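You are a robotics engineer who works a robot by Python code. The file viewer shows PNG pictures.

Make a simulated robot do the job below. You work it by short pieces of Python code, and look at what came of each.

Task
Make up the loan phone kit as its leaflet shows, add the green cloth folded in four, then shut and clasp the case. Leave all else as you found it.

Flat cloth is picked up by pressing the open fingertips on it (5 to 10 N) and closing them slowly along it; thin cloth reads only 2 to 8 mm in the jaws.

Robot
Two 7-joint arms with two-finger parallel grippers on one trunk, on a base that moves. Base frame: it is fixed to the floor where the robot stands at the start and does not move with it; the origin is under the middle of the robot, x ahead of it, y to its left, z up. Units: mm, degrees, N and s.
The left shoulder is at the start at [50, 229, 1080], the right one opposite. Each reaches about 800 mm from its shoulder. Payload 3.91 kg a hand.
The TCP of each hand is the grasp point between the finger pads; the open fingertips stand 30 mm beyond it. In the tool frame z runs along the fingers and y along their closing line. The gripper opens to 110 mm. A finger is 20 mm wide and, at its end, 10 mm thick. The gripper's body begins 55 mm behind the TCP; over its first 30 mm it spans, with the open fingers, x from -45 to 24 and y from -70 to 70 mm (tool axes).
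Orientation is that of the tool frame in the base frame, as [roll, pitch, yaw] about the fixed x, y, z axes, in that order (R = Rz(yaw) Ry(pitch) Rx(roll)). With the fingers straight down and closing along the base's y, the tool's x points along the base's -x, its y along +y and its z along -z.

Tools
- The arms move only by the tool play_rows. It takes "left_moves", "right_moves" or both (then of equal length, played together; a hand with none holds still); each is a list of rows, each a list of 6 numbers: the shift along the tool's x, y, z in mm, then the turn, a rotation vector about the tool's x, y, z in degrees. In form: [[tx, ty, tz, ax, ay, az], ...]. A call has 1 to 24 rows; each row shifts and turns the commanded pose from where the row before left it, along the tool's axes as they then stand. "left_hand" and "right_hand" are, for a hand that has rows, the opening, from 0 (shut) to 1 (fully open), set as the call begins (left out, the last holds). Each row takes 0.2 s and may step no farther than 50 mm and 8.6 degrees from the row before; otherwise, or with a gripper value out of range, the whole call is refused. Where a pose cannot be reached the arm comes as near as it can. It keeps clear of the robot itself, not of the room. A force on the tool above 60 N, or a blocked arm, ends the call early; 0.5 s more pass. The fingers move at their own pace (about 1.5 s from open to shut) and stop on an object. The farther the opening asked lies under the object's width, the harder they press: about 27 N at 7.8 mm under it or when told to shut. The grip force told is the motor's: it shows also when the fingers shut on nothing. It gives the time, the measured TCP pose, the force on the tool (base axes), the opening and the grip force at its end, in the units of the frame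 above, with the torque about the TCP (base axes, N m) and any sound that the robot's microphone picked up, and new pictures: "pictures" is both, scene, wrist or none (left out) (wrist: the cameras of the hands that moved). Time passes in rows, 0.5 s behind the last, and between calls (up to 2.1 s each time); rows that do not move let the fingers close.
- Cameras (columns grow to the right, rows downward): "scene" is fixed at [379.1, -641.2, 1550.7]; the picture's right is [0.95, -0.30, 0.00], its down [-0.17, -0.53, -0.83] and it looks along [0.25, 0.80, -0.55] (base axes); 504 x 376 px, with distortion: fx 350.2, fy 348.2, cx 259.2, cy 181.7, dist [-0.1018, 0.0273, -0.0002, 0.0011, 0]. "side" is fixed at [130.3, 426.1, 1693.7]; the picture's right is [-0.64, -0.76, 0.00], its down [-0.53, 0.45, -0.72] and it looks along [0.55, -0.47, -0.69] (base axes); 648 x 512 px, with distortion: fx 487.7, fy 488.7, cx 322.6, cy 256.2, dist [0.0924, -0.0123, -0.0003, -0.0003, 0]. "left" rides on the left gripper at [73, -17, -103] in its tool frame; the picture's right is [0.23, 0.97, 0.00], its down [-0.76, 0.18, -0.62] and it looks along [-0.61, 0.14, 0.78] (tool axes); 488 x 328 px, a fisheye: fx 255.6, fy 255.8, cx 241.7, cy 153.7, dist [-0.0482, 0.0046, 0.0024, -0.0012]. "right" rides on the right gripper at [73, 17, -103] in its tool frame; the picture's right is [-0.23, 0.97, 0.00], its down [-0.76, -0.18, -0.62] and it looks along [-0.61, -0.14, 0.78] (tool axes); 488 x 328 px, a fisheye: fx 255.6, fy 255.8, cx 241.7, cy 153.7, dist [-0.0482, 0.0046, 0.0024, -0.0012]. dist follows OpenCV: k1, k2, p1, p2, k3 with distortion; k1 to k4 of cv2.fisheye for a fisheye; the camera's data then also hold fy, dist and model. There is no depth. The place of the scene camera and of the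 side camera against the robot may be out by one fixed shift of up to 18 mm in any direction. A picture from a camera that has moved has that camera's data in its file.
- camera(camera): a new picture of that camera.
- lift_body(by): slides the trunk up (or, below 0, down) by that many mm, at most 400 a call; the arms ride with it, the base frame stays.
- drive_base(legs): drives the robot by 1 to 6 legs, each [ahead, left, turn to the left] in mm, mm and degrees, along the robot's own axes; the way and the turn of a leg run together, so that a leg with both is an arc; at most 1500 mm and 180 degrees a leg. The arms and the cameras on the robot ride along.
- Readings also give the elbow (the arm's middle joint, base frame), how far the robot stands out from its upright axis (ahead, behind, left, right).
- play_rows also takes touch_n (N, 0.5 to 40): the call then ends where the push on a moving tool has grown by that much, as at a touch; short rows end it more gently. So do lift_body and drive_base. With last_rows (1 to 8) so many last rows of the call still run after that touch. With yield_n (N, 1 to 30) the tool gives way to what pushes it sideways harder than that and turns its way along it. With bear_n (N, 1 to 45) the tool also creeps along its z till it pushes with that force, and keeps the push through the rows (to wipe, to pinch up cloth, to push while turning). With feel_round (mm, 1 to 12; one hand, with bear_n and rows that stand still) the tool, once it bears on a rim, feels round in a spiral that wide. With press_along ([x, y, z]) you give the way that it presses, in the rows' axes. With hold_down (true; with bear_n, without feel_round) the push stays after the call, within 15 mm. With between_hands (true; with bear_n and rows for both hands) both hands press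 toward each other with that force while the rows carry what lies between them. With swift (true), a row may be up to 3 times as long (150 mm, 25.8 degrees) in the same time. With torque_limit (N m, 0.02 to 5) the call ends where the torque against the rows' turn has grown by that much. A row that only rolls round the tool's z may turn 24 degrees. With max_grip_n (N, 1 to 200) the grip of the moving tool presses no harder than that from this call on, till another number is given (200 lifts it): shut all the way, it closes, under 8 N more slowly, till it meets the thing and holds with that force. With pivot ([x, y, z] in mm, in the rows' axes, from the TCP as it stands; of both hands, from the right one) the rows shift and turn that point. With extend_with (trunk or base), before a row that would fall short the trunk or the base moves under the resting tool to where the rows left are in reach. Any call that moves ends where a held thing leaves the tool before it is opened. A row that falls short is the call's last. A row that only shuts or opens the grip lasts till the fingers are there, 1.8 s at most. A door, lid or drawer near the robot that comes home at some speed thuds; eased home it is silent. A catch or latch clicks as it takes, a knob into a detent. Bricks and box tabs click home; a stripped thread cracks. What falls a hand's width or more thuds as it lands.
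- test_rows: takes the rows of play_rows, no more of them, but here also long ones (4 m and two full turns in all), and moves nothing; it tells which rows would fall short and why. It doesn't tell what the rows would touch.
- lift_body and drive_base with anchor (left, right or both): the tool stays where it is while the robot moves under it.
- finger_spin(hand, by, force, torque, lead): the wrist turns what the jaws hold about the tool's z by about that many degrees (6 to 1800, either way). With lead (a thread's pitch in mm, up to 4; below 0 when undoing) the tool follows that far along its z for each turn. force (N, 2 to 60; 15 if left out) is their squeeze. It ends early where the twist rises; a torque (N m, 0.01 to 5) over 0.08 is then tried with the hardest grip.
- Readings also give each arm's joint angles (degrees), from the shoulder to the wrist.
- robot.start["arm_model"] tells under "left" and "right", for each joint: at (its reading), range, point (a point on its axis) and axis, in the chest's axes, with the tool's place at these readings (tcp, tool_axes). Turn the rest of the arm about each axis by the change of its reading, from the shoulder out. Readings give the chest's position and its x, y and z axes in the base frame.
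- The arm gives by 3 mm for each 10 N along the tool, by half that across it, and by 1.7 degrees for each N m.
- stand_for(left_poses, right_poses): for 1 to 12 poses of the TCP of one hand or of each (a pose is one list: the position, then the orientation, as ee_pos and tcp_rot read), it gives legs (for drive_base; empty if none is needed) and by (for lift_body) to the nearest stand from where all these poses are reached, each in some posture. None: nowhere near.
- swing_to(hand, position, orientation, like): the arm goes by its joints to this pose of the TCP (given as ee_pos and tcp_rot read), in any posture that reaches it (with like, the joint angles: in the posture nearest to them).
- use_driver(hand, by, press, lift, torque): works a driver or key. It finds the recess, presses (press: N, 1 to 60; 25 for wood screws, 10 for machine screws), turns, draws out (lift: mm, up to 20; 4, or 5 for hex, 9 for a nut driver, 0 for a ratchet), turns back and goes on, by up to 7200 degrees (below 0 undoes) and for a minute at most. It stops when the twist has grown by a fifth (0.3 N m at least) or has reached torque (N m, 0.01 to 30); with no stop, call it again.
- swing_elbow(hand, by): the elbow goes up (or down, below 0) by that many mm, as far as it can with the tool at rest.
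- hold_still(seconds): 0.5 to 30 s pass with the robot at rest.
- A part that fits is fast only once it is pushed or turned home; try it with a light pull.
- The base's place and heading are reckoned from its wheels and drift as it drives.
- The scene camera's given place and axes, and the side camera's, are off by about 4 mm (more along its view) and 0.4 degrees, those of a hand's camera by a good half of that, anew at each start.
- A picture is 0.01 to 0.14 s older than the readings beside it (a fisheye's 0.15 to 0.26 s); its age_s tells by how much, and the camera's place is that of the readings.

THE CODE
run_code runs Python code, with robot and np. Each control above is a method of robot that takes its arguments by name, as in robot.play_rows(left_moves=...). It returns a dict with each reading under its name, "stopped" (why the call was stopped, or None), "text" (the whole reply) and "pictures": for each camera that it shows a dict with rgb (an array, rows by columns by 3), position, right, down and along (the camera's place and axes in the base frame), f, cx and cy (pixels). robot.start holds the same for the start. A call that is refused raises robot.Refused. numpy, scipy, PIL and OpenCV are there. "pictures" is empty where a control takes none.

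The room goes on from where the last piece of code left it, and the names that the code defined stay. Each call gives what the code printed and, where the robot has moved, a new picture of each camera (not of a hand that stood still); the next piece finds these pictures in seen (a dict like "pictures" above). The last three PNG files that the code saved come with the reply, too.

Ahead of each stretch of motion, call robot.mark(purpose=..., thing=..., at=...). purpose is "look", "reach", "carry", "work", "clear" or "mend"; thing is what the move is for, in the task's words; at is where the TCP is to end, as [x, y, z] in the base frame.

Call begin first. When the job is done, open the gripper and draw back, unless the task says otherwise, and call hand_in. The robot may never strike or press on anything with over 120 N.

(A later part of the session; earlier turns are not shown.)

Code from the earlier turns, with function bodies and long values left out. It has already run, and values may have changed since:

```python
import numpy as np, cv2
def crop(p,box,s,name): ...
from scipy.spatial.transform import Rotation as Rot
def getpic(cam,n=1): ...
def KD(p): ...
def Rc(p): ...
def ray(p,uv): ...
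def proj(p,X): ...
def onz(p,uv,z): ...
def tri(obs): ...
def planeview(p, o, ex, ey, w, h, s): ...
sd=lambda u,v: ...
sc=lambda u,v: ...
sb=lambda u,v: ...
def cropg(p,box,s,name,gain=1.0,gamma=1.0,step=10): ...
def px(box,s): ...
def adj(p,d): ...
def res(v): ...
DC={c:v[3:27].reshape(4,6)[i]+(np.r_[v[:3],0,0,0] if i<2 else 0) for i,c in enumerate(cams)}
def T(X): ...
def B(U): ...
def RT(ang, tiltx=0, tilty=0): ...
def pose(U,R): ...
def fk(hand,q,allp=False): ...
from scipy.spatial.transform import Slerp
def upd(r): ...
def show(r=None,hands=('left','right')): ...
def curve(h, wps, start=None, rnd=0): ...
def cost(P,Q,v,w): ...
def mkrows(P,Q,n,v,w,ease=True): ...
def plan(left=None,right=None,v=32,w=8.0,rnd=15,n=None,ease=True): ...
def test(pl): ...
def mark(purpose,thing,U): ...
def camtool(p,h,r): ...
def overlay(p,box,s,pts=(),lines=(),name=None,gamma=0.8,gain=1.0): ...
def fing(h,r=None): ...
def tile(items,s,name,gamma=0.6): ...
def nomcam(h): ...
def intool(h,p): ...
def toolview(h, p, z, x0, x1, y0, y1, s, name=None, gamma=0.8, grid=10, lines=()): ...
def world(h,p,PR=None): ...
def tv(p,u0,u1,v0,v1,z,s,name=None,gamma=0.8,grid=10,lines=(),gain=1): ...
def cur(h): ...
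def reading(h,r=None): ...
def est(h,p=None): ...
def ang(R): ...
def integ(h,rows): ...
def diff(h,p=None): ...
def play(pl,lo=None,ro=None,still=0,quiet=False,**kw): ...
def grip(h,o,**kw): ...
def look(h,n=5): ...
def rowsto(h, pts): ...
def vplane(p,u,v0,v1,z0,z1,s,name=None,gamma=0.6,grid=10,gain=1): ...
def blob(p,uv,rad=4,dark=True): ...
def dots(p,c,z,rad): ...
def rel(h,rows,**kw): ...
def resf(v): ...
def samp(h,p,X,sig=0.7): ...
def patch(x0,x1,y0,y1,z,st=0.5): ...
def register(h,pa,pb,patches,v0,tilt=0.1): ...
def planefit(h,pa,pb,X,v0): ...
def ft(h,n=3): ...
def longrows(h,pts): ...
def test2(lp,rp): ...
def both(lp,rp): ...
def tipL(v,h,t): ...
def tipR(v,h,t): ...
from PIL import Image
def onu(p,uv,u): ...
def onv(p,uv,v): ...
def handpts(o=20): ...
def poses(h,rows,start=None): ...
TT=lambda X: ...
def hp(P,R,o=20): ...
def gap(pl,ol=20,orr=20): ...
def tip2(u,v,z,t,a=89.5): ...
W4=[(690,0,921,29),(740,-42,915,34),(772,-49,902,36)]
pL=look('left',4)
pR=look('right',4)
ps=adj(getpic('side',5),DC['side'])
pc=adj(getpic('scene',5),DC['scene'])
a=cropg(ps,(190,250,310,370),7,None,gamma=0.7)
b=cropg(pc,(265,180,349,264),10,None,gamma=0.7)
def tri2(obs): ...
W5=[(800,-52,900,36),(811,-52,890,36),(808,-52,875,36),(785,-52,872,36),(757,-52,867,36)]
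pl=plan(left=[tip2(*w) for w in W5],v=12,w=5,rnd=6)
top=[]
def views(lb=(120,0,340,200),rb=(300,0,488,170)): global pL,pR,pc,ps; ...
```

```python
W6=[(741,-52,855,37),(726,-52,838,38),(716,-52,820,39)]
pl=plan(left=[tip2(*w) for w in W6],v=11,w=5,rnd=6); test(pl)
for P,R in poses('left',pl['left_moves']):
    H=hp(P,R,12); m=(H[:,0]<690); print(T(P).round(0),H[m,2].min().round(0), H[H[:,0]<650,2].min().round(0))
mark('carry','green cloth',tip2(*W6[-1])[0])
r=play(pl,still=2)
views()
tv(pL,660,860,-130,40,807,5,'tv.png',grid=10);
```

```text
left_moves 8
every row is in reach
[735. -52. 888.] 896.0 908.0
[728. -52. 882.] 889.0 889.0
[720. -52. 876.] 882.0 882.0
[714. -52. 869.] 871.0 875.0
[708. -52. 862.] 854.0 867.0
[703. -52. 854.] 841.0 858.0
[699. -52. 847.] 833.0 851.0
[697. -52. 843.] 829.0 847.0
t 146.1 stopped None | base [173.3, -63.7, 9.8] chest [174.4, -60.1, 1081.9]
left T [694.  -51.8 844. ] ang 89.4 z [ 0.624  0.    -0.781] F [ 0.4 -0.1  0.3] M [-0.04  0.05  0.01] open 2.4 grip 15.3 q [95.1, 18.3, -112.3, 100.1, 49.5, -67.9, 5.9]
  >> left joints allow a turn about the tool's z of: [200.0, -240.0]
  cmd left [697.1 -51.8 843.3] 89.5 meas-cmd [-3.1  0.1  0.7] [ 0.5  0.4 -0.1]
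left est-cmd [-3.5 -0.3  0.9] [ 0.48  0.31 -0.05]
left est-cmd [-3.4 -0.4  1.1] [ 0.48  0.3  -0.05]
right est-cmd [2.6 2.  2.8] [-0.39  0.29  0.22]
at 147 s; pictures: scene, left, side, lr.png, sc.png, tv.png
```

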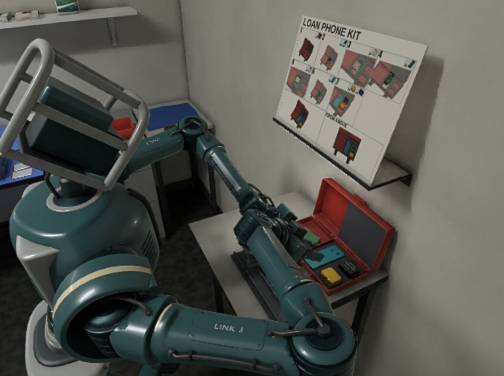

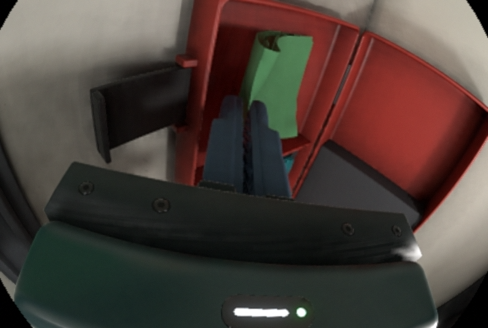

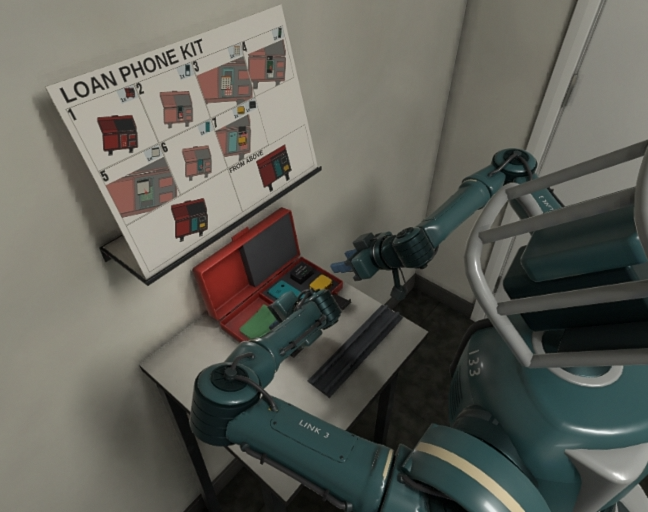

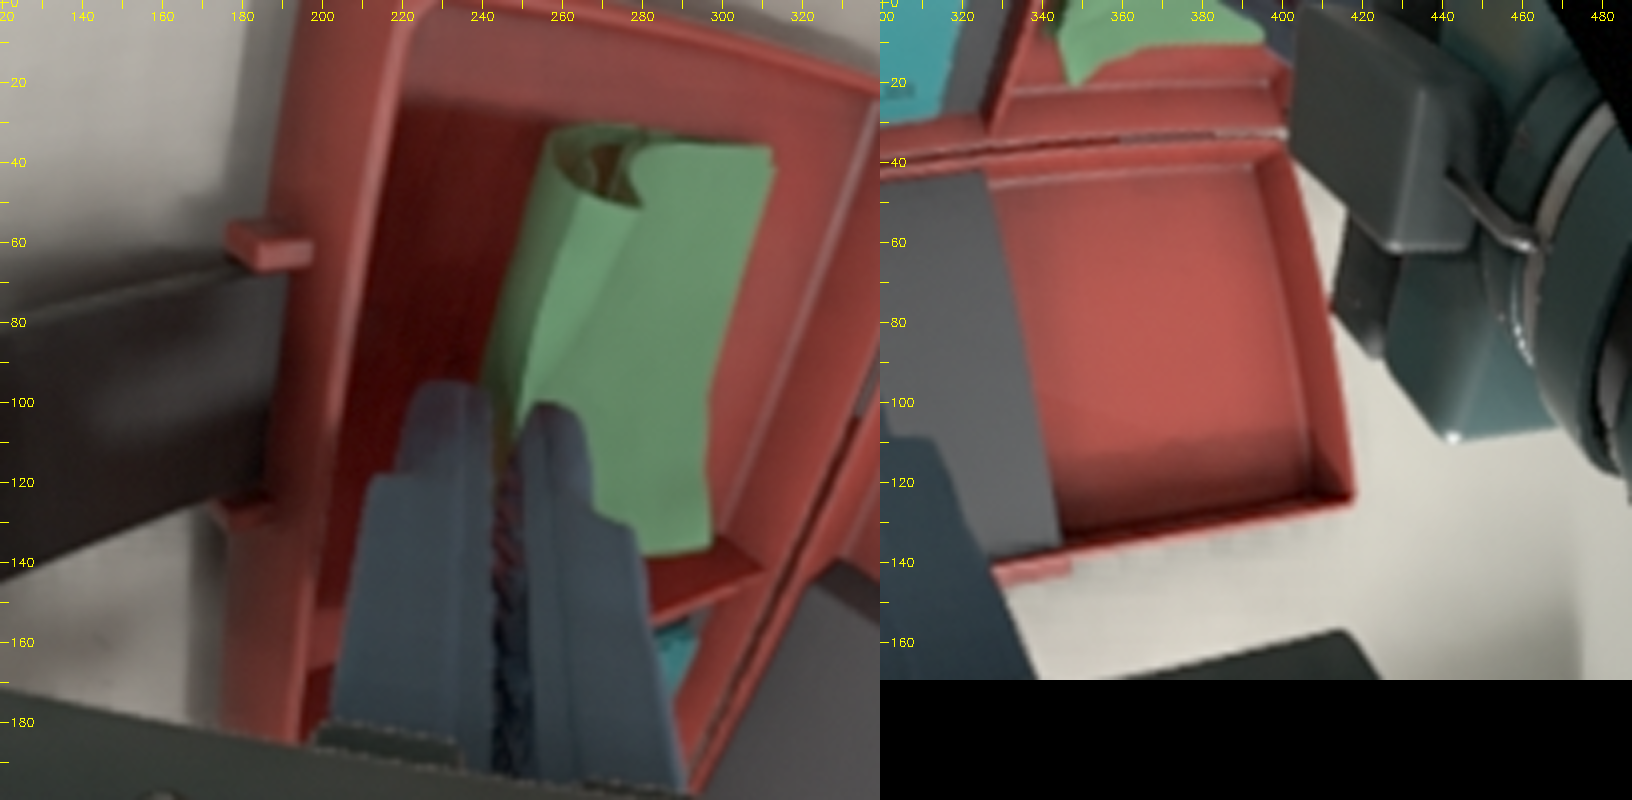

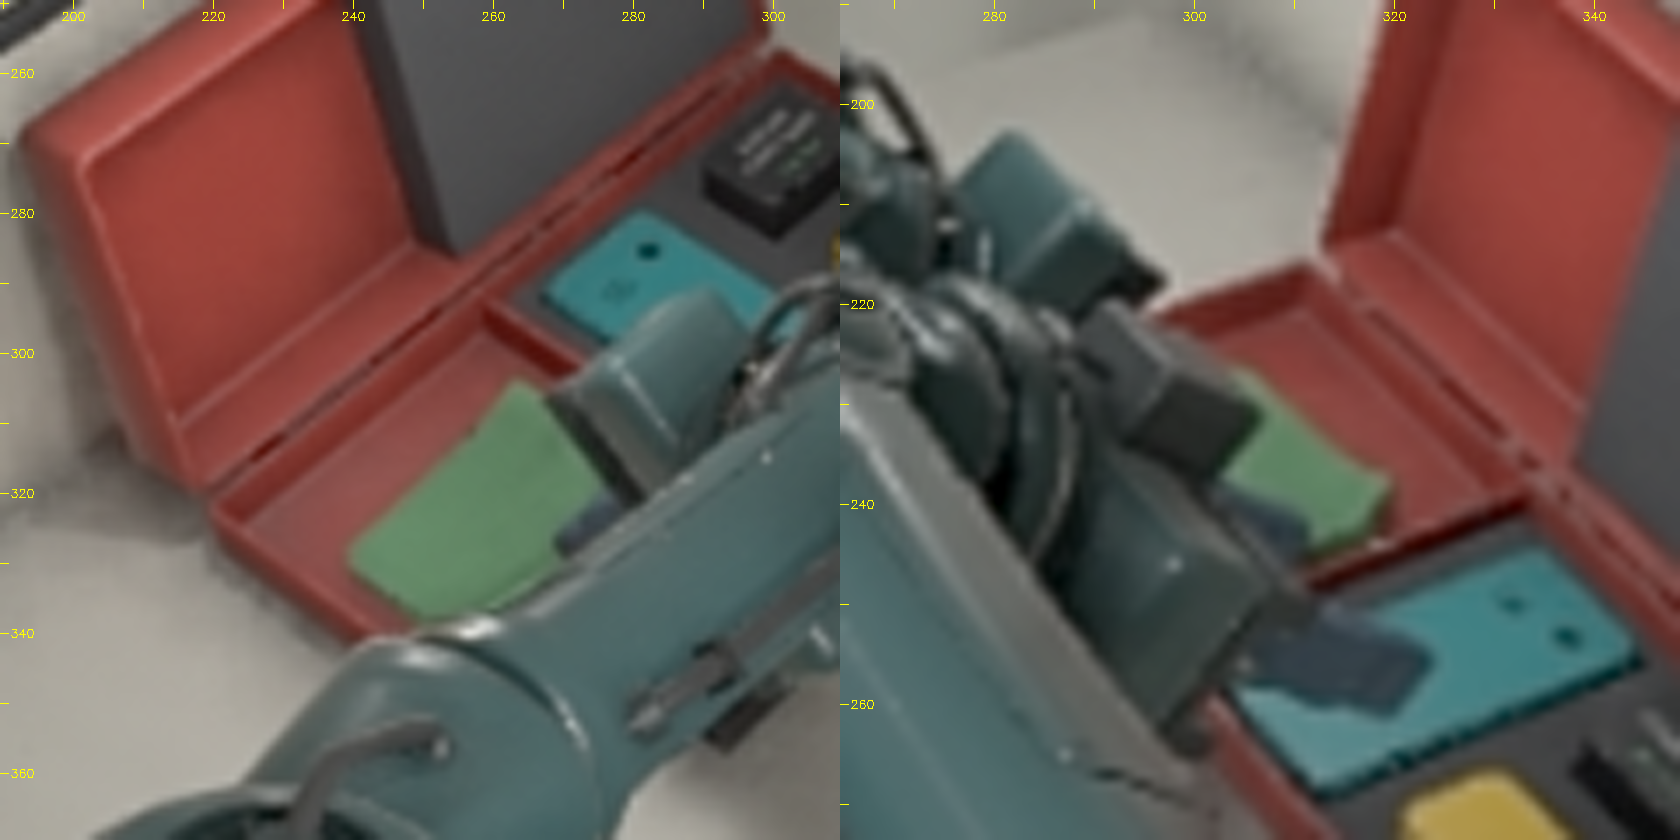

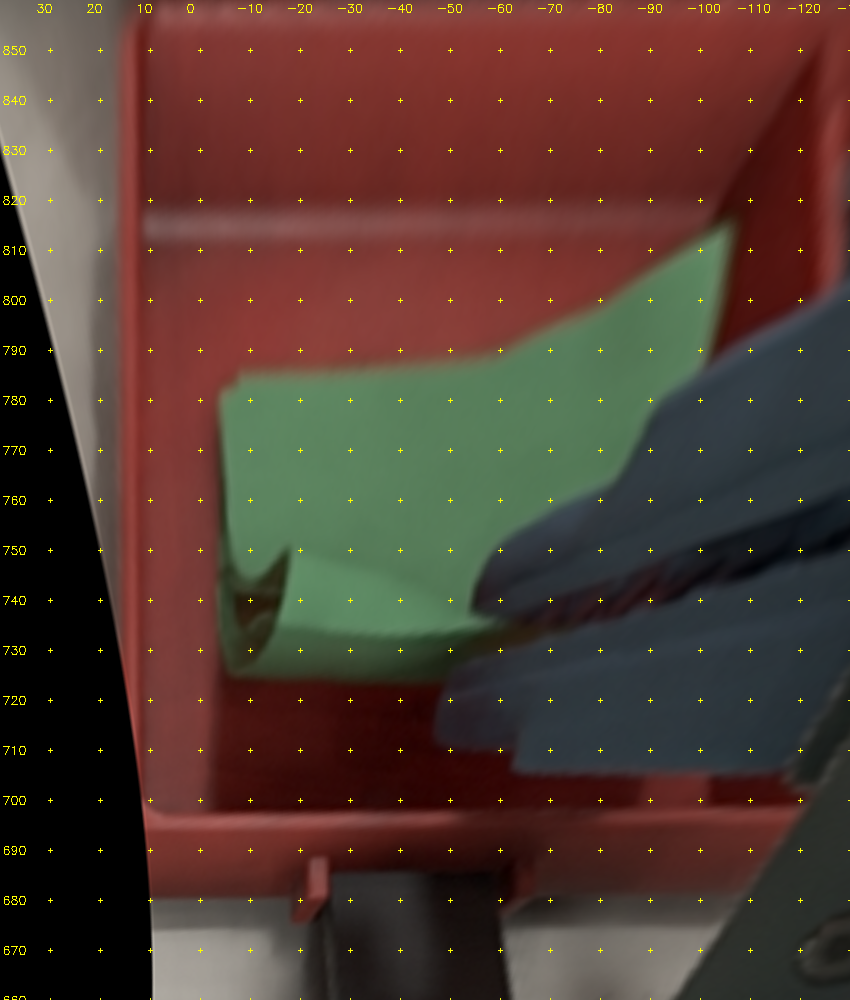

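```python
W7=[(716,-52,820.5,39),(714,-52,823,39),(710,-52,828,39),(704,-52,835,39),(696,-52,845,39),(686,-52,862,39),(678,-52,880,39),(674,-52,889,39)]
pl=rowsto('left',[tip2(*w) for w in W7])
mark('clear','green cloth',tip2(*W7[-1])[0])
r=play(pl,lo=12,still=2)
views(lb=(100,0,400,200))
a=tv(pL,660,860,-130,40,808,4.5,grid=10); b=tv(ps,660,860,-130,40,808,4.5,grid=10)
Image.fromarray(np.hstack([a,b])).save('tv.png')
```

```text
t 149.2 stopped None | base [173.3, -63.7, 9.8] chest [174.4, -60.1, 1081.9]
left T [653.4 -53.2 912.4] ang 89.4 z [ 0.632 -0.005 -0.775] F [-0.6  0.1 -0.4] M [-0.01 -0.03 -0.03] open 12.7 grip 0.1 q [103.1, 21.2, -107.9, 111.6, 56.2, -75.6, 8.1]
  >> left joints allow a turn about the tool's z of: [200.0, -240.0]
  cmd left [655.1 -51.8 912.3] 89.5 meas-cmd [-1.7 -1.4  0.1] [ 0.1 -0.2 -0.1]
left est-cmd [-1.7 -1.4 -0.3] [ 0.16 -0.17 -0.02]
left est-cmd [-1.7 -1.4 -0.3] [ 0.16 -0.17 -0.02]
right est-cmd [2.7 1.9 2.7] [-0.39  0.29  0.22]
at 149 s; pictures: scene, left, side, lr.png, sc.png, tv.png
```

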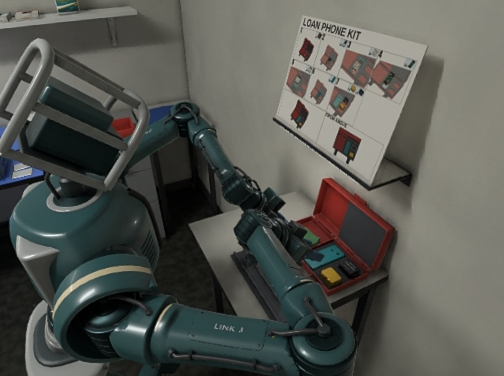

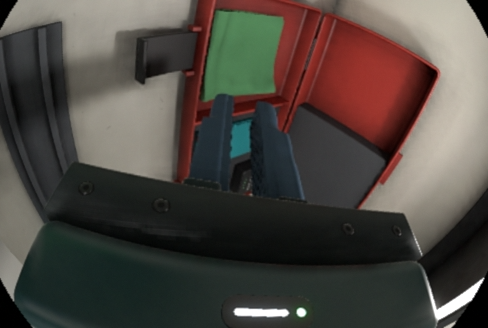

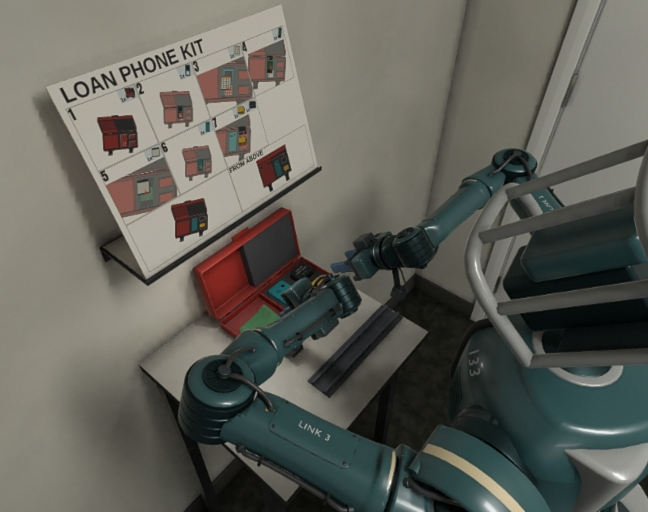

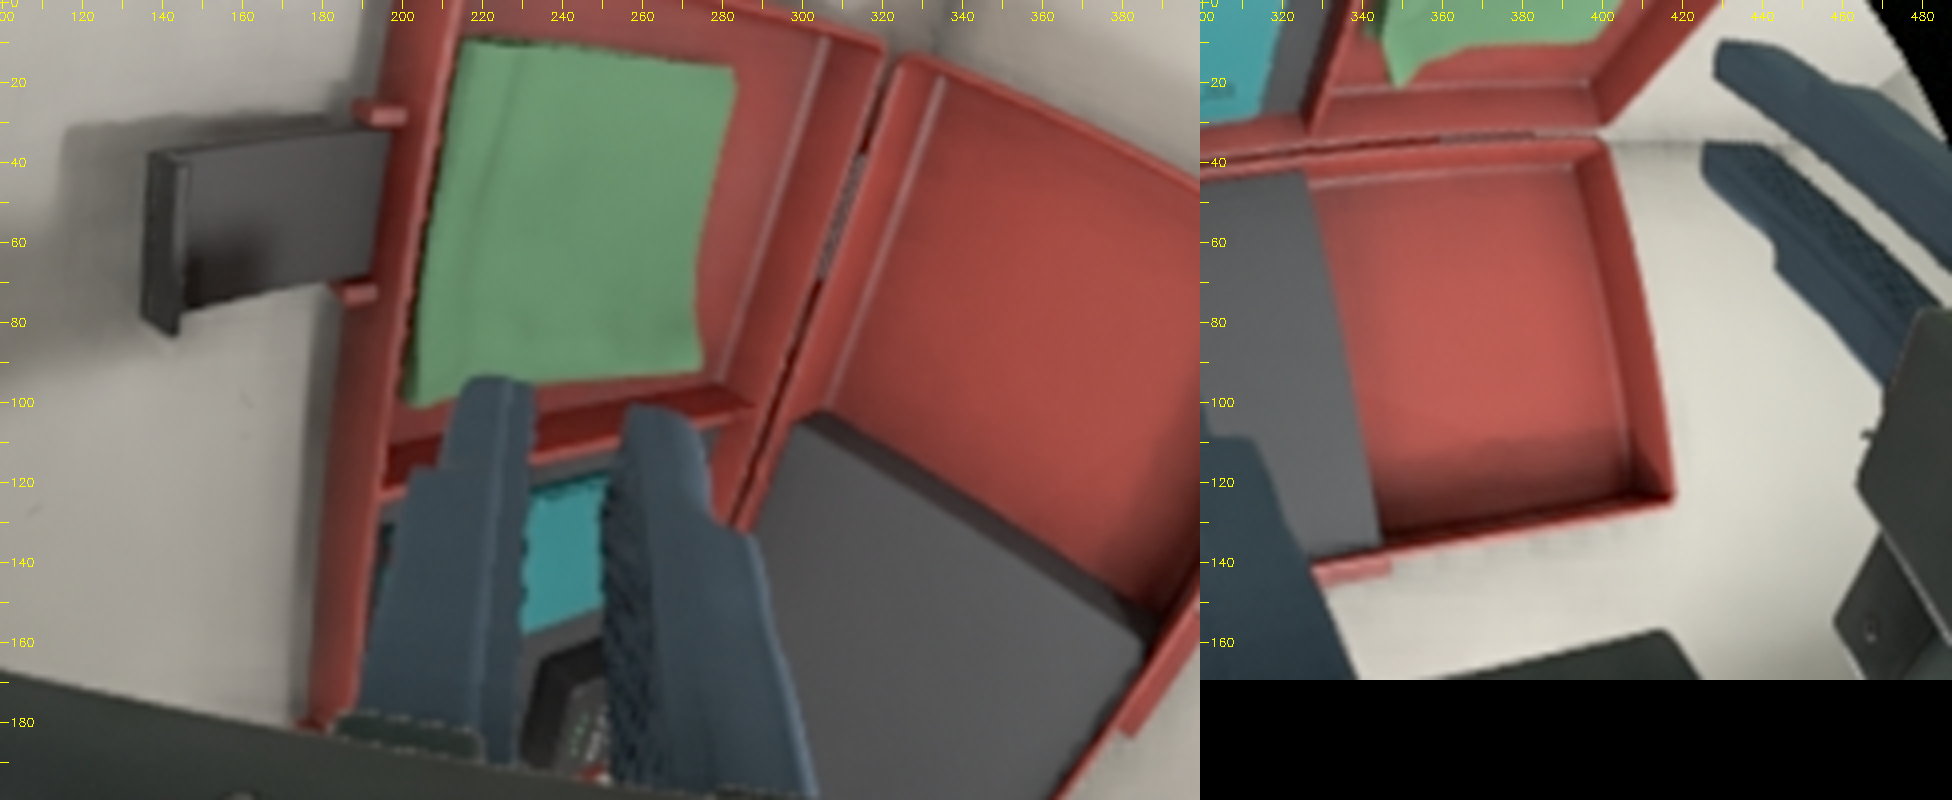

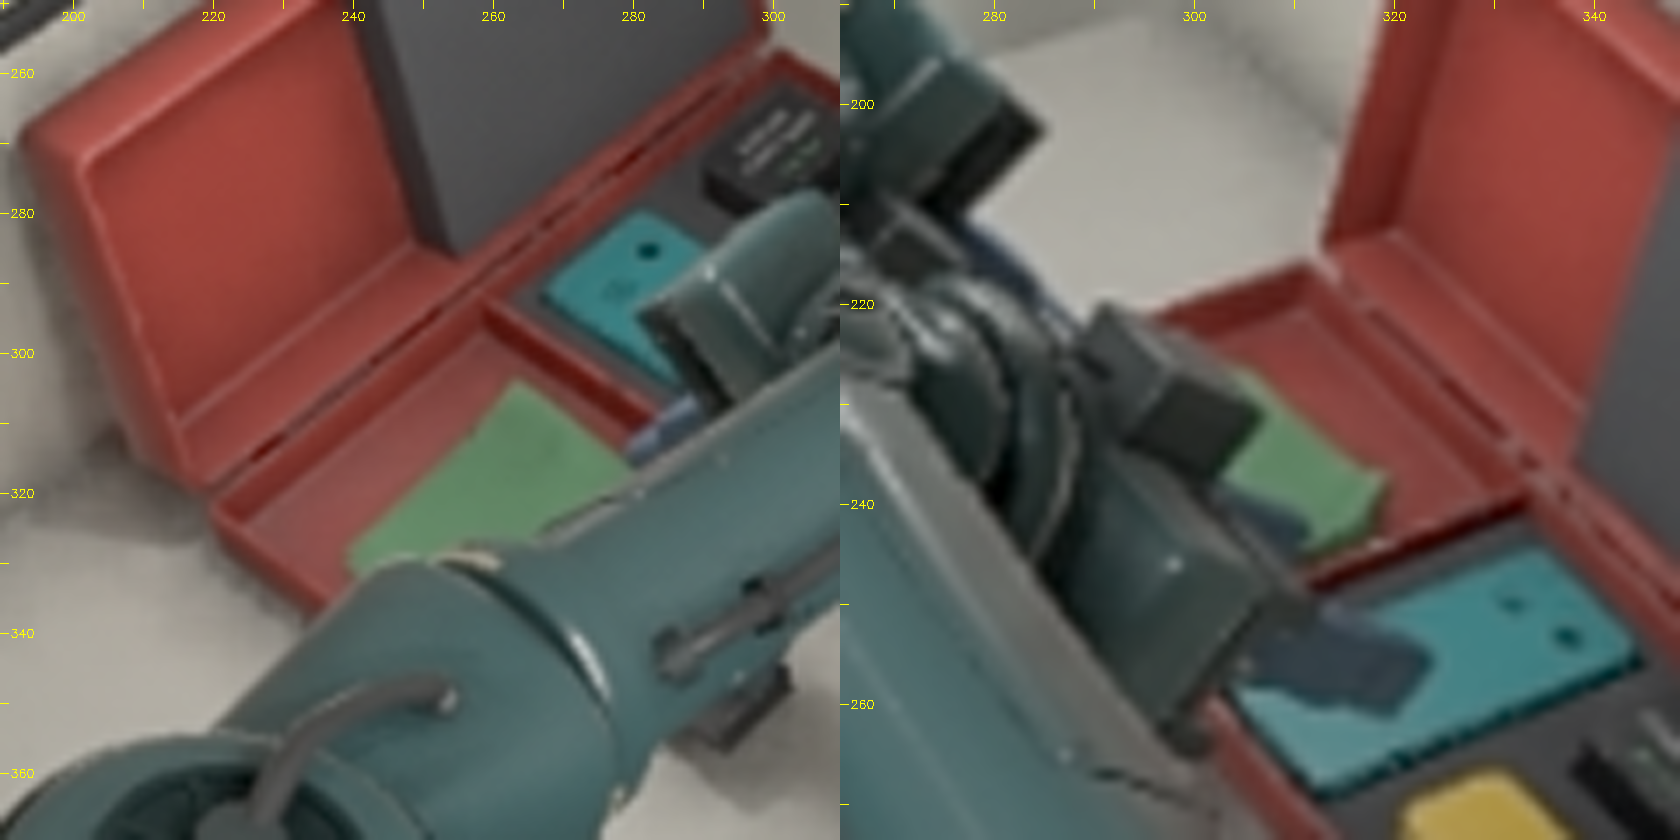

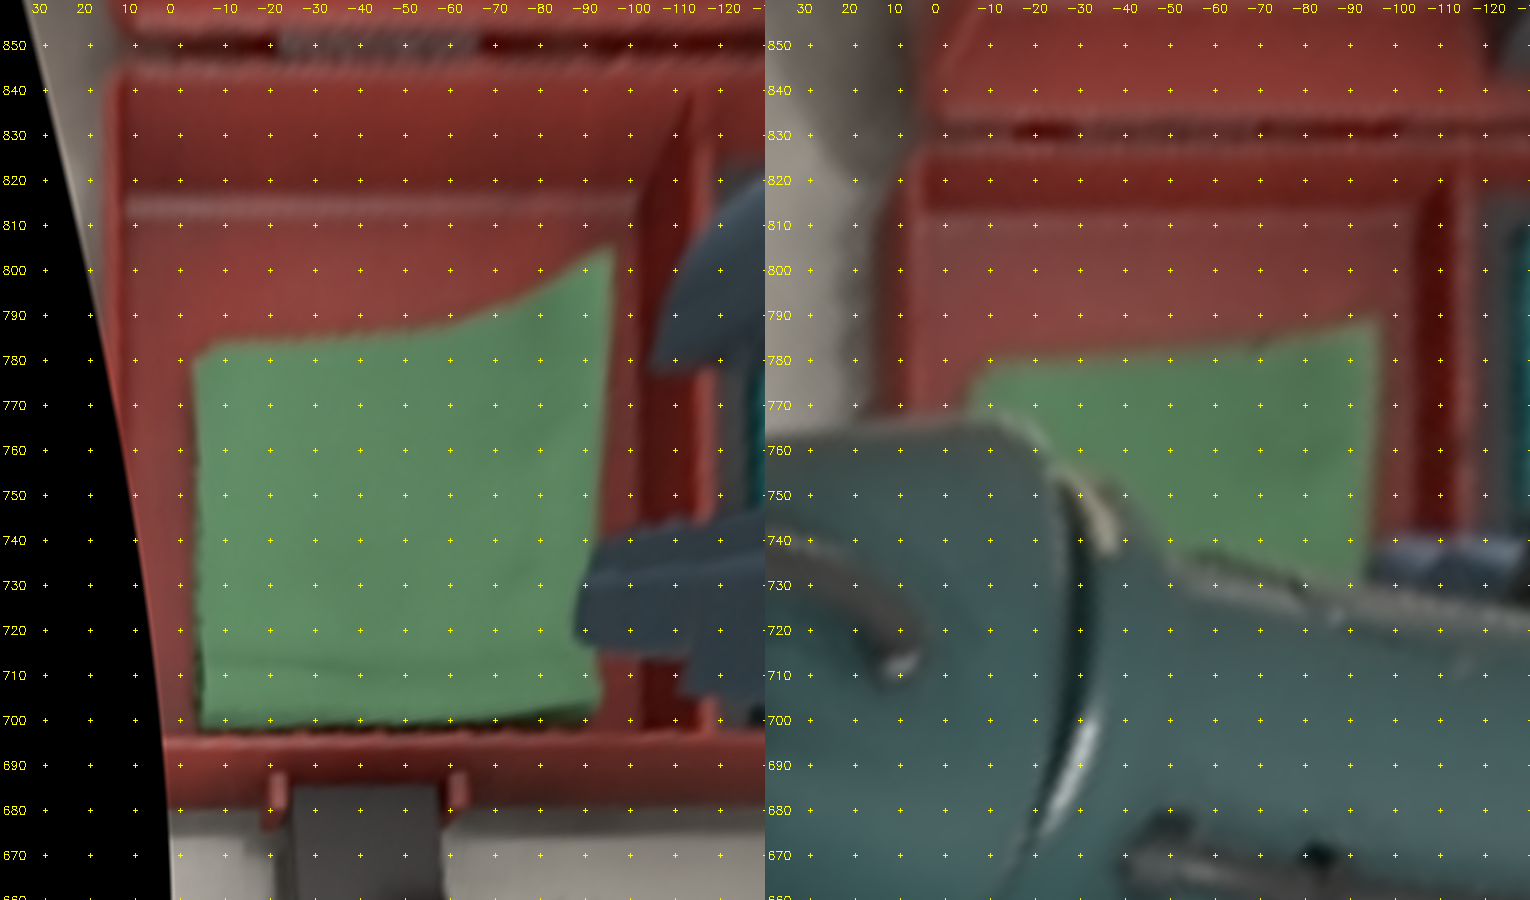

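```python
pL=look('left',10); pR=look('right',10); ps=adj(getpic('side',10),DC['side']); pc=adj(getpic('scene',10),DC['scene'])
K0=dict(pL=pL,pR=pR,ps=ps,pc=pc)
a=cropg(pL,(340,50,460,210),6,None,gamma=0.7); b=cropg(pR,(210,20,440,180),6,None,gamma=0.7)
Image.fromarray(np.hstack([a,b])).save('lr.png')
cropg(ps,(185,198,315,328),9,'s.png',gamma=0.7); cropg(pc,(305,168,405,288),10,'c.png',gamma=0.7);
```

```text
left est-cmd [-1.7 -1.4 -0.3] [ 0.16 -0.17 -0.02]
right est-cmd [2.7 1.9 2.7] [-0.39  0.29  0.22]
at 149 s; pictures: s.png, c.png
```

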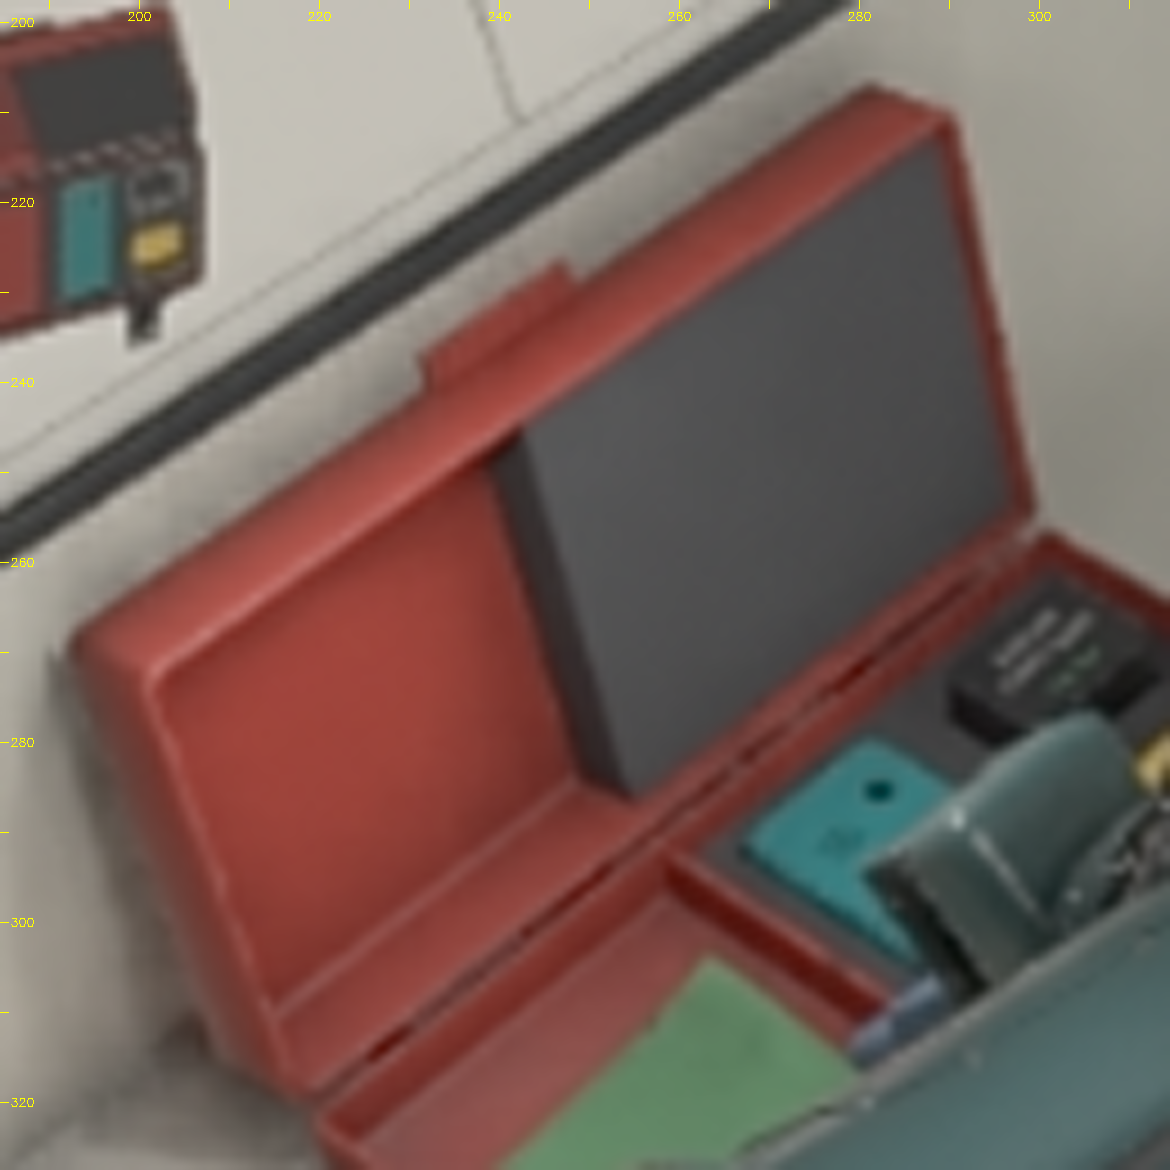

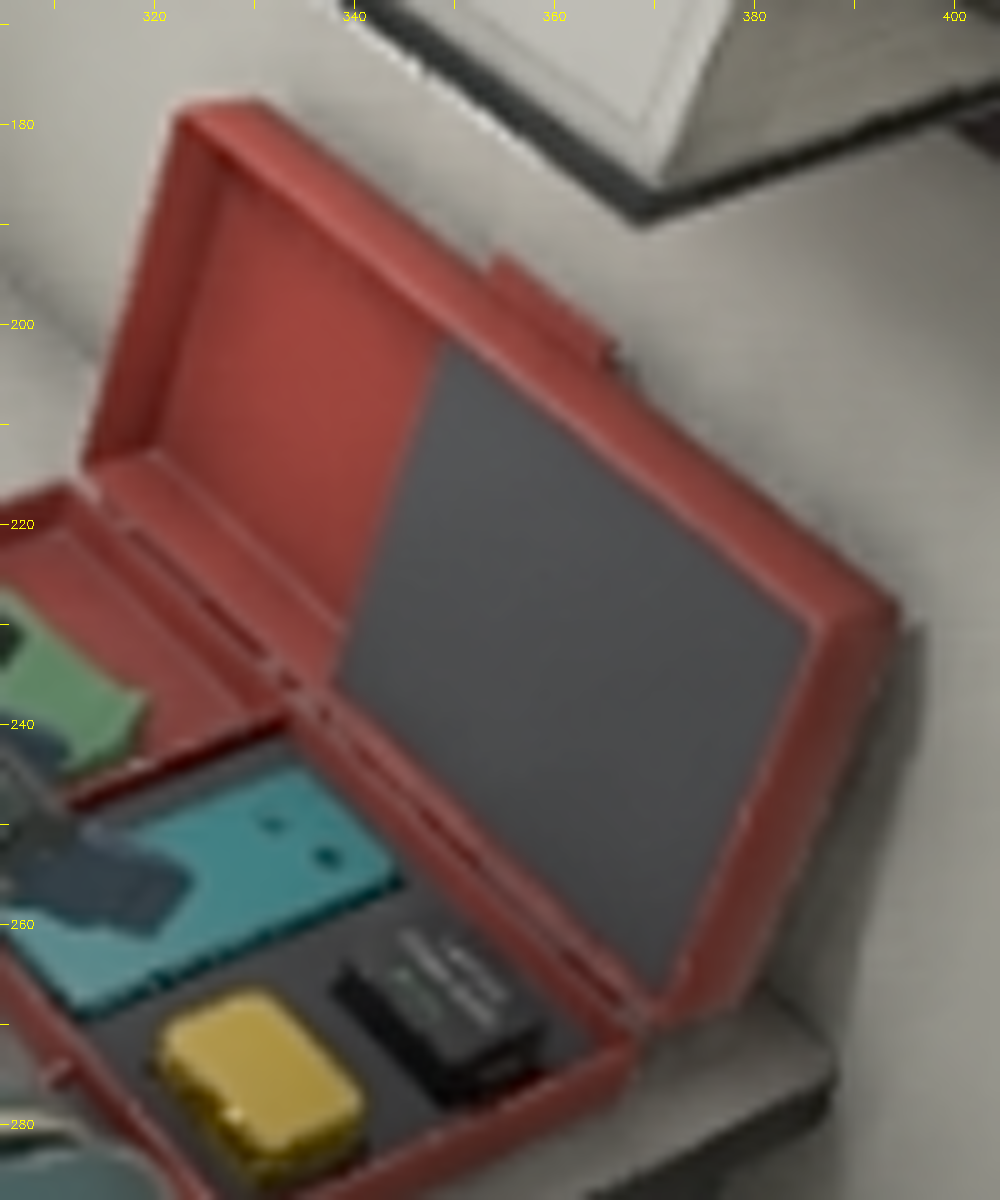

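```python
cropg(pL,(290,0,460,200),6,'l2.png',gamma=0.7); cropg(pR,(205,20,435,180),7,'r2.png',gamma=0.7);
```

```text
at 149 s; pictures: l2.png, r2.png
```

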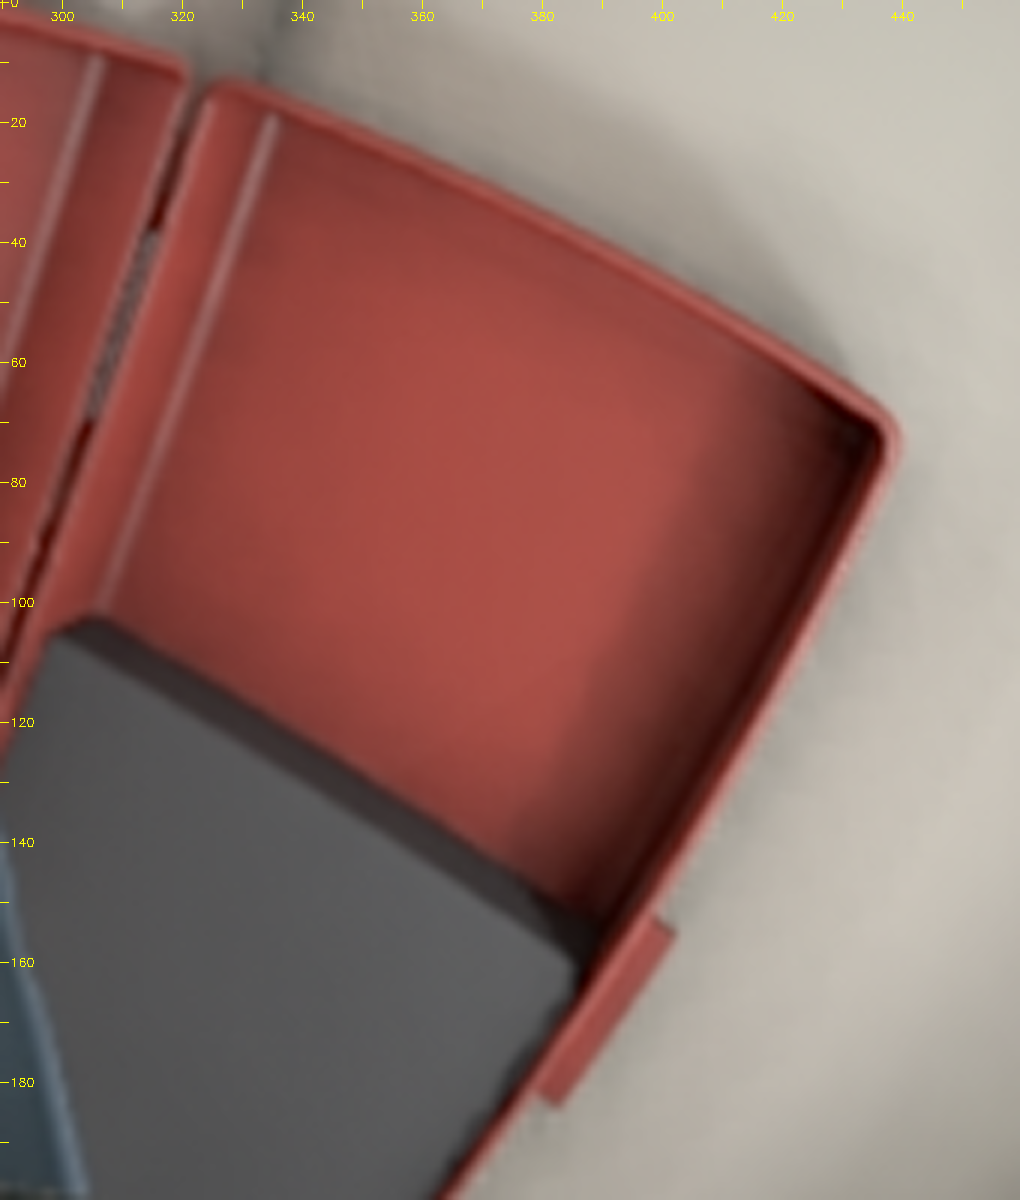

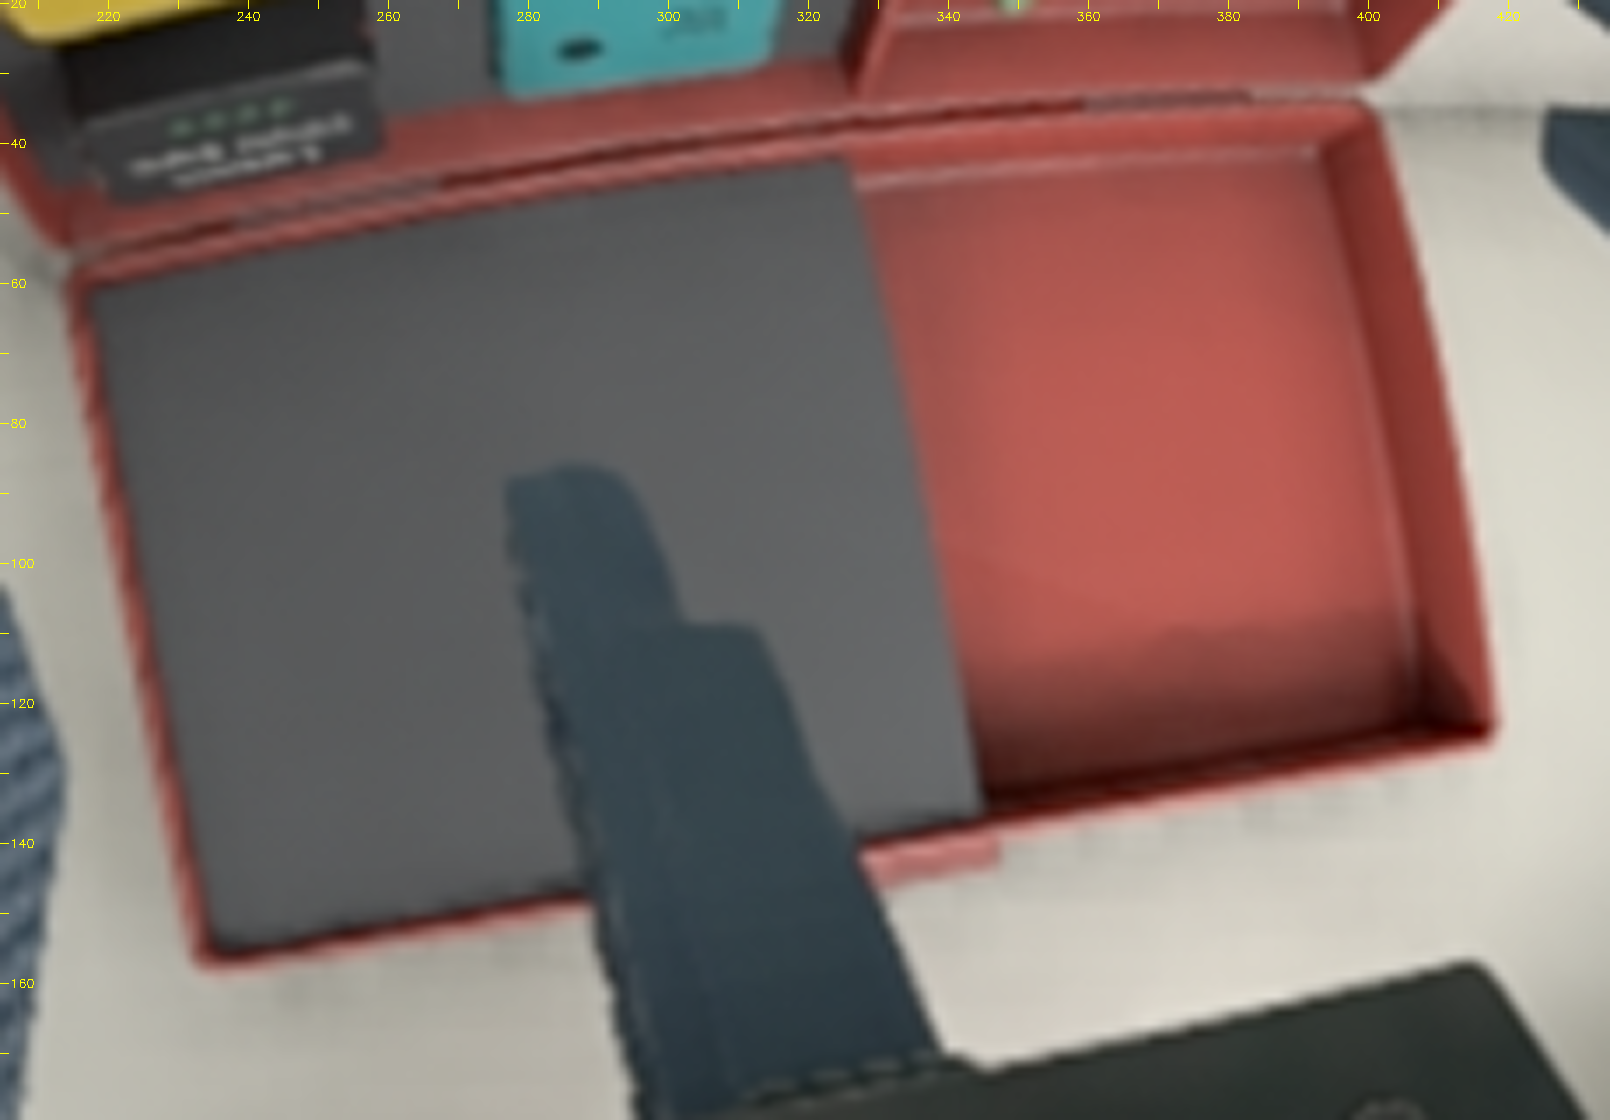

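```python
print('rim TL',tri2([(pL,(438.5,70)),(pR,(418,124.5)),(ps,(201.3,273)),(pc,(322.2,179.3))]))
print('rim TR',tri2([(pR,(233,157.5)),(ps,(290.3,210.5)),(pc,(386.7,230.8))]))
print('back TL',tri2([(ps,(192,268.5)),(pc,(330.3,177.5))]))
print('back TR',tri2([(ps,(281.6,207)),(pc,(395,228))]))
print('tab L',tri2([(pL,(402.3,155)),(pR,(347.3,143.5)),(ps,(231.2,237.2)),(pc,(354.5,192.8))]))
print('tab R',tri2([(pL,(382.5,184.3)),(ps,(246.8,226.3)),(pc,(366.3,202.2))]))
print('hinge L',tri2([(pL,(322.6,12)),(pR,(401.5,32.5)),(ps,(219,320.8)),(pc,(312.3,215.2))]))
print('hinge R',tri2([(pR,(214,56.3)),(ps,(300.3,255.8)),(pc,(369,271))]))
print('hinge piece L ends',tri2([(pL,(315.2,38)),(pR,(383,33.3))]),tri2([(pL,(305,69.3)),(pR,(359.5,34.6))]))
print('foam bottom corner',tri2([(pL,(297.7,106)),(pR,(325,42)),(ps,(255,286.3)),(pc,(337.5,236))]))
print('table far right corner', T(onz(pc,np.array([(388.3,273.8)]),801.3)[0]).round(1), 'table back edge', T(onz(pc,np.array([(381,266.5)]),801.3)[0]).round(1),T(onz(pR,np.array([(415,35.3),(422,35.3)]),801.3)[0]).round(1))
```

```text
rim TL (array([844. ,  13.6, 958.7]), [[-2.0, 2.3], [1.6, 0.3], [-0.4, 0.9], [0.6, -0.4]])
rim TR (array([ 845.2, -262.2,  958.5]), [[2.5, 0.6], [0.5, -0.0], [0.6, 0.9]])
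back TL (array([873.2,  13.6, 955.4]), [[0.0, 0.1], [0.0, -0.0]])
back TR (array([ 874.1, -260. ,  956.6]), [[-0.2, -0.3], [-0.2, 0.2]])
tab L (array([875.9, -98.5, 966.2]), [[-2.0, 1.7], [2.1, -0.0], [-0.6, -0.0], [0.6, 0.0]])
tab R (array([ 875.8, -146.6,  966.4]), [[-1.5, 0.6], [-0.4, 0.2], [0.0, -0.6]])
hinge L (array([818.7,  13.5, 824.5]), [[-2.2, 0.7], [0.5, 1.0], [-0.6, 0.2], [0.0, -0.0]])
hinge R (array([ 818.2, -261.4,  824.1]), [[1.5, 1.3], [0.3, 0.4], [0.3, 0.7]])
hinge piece L ends (array([826.1, -17.5, 821.6]), [[-1.2, -0.7], [-0.0, 1.0]]) (array([825.6, -58. , 822.3]), [[-1.3, -0.8], [-0.0, 1.2]])
foam bottom corner (array([ 829.1, -109.3,  827.5]), [[-2.3, 0.9], [1.8, 1.2], [-0.3, 0.5], [0.7, 0.0]])
table far right corner [ 877.7 -279.2  801.3] table back edge [ 878.8 -248.7  801.3] [877.   84.1 801.3]
at 149 s; pictures: none, as the robot has not moved
```

```python
HU,HZ=818.5,823.0
def lidpt(al,r,d):
    a=np.radians(al); return HU-r*np.cos(a)+d*np.sin(a), HZ+r*np.sin(a)+d*np.cos(a)
def Rside(h,th=55,t=15):
    R=RT(180,0,-th)
    for s in (1,-1):
        Q=R@Rot.from_euler('x',s*t,degrees=True).as_matrix()
        if (T(Q[:,2])[1]<0)==(h=='left'): return Q
VL,VR=14.5,-262.5
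def side(h,al,off,r=122,d=15,th=55,t=15):
    R=Rside(h,th,t); u,z=lidpt(al,r,d); s=1 if h=='left' else -1
    v=(VL if h=='left' else VR)+s*(off+10*np.cos(np.radians(t)))
    return (np.array([u,v,z])-26*T(R[:,2]),R)
def boxd(H,lo,hi):
    return np.linalg.norm(np.maximum(np.maximum(np.array(lo)-H,H-np.array(hi)),0),axis=1).min()
def clear(H,al):
    a=np.radians(al); q=H[:,[0,2]]-[HU,HZ]
    Lc=np.c_[q@[-np.cos(a),np.sin(a)],H[:,1],q@[np.sin(a),np.cos(a)]]
    return dict(lid=min(boxd(Lc,(0,VR,0),(138,VL,29.5)),boxd(Lc,(138,-147,25),(150,-98,29.5))),case=boxd(H,(682,-263,800),(817,15,822)),shelf=boxd(H,(746,-263,1108),(880,168,1400)),wall=877-H[:,0].max(),rack=boxd(H,(515,-279,800),(579,-8,813)),table=H[:,2].min()-801.3,
      clasp=min(boxd(H,(626,-57,808),(682,-21,834)),boxd(H,(626,-226,808),(682,-190,834))))
def report(pl,al,o=0):
    for k in pl:
        C=[clear(hp(P,R,o),al) for P,R in poses(k[:-6],pl[k])]
        print(k,{n:round(float(min(c[n] for c in C)),1) for n in C[0]})
UL,RL_=side('left',101,4); UR,RR_=side('right',101,4)
print(UL.round(1),UR.round(1),T(RL_[:,2]).round(2),T(RR_[:,2]).round(2))
Rm=Slerp([0,1],Rot.from_matrix([cur('left')[1],RL_]))
lp=[([700,10,950],Rm(0.5).as_matrix()),(UL+[-35,18,14],Rm(0.93).as_matrix()),(UL+[-6,5,3],RL_),(UL,RL_)]
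rp=[(UR+[-40,-14,10],RR_),(UR+[-6,-5,3],RR_),(UR,RR_)]
pl=plan(left=lp,right=rp,v=30,w=8,rnd=10); test(pl); print(gap(pl,12,40)); report(pl,101,0)
als=[101,80,60,40,20,0]
print(robot.test_rows(left_moves=longrows('left',lp+[side('left',a,0) for a in als]),right_moves=longrows('right',[rp[0]]+rp+[side('right',a,0) for a in als]))['text'])
for a in als:
    for h in ('left','right'):
        U,R=side(h,a,0); print(a,h,{k:round(float(v),1) for k,v in clear(hp(B(U),R,0),a).items()})
```

```text
[835.9  34.9 954.3] [ 835.9 -282.9  954.3] [ 0.79 -0.26 -0.55] [ 0.79  0.26 -0.55]
left_moves 14
right_moves 14
every row is in reach
[72, 89, 103, 116, 132, 150, 168, 186, 205, 225, 242, 246, 236, 226]
left_moves {'lid': 3.0, 'case': 64.7, 'shelf': 31.6, 'wall': 9.5, 'rack': 105.1, 'table': 84.3, 'clasp': 51.6}
right_moves {'lid': 3.0, 'case': 107.6, 'shelf': 34.8, 'wall': 9.5, 'rack': 123.7, 'table': 118.5, 'clasp': 94.6}
every row is in reach
101 left {'lid': 0.0, 'case': 108.0, 'shelf': 34.3, 'wall': 9.5, 'rack': 167.2, 'table': 118.5, 'clasp': 106.2}
101 right {'lid': 0.0, 'case': 108.0, 'shelf': 36.6, 'wall': 9.5, 'rack': 163.1, 'table': 118.5, 'clasp': 106.6}
80 left {'lid': 0.0, 'case': 113.3, 'shelf': 50.0, 'wall': 53.9, 'rack': 145.9, 'table': 124.4, 'clasp': 110.6}
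80 right {'lid': 0.0, 'case': 113.3, 'shelf': 50.1, 'wall': 53.9, 'rack': 142.7, 'table': 124.4, 'clasp': 111.0}
60 left {'lid': 0.0, 'case': 103.8, 'shelf': 81.7, 'wall': 95.5, 'rack': 121.3, 'table': 114.8, 'clasp': 103.1}
60 right {'lid': 0.0, 'case': 103.8, 'shelf': 81.7, 'wall': 95.5, 'rack': 116.5, 'table': 114.8, 'clasp': 103.5}
40 left {'lid': 0.0, 'case': 80.8, 'shelf': 121.3, 'wall': 131.3, 'rack': 95.0, 'table': 91.5, 'clasp': 91.6}
40 right {'lid': 0.0, 'case': 80.8, 'shelf': 121.3, 'wall': 131.3, 'rack': 87.9, 'table': 91.5, 'clasp': 92.0}
20 left {'lid': 0.0, 'case': 47.1, 'shelf': 164.0, 'wall': 157.0, 'rack': 63.5, 'table': 57.4, 'clasp': 54.5}
20 right {'lid': 0.0, 'case': 47.1, 'shelf': 164.0, 'wall': 157.0, 'rack': 54.2, 'table': 57.4, 'clasp': 55.2}
0 left {'lid': 0.0, 'case': 7.1, 'shelf': 204.6, 'wall': 169.5, 'rack': 33.4, 'table': 16.6, 'clasp': 35.8}
0 right {'lid': 0.0, 'case': 7.1, 'shelf': 204.6, 'wall': 169.5, 'rack': 13.9, 'table': 16.6, 'clasp': 36.8}
at 149 s; pictures: scene, side
```

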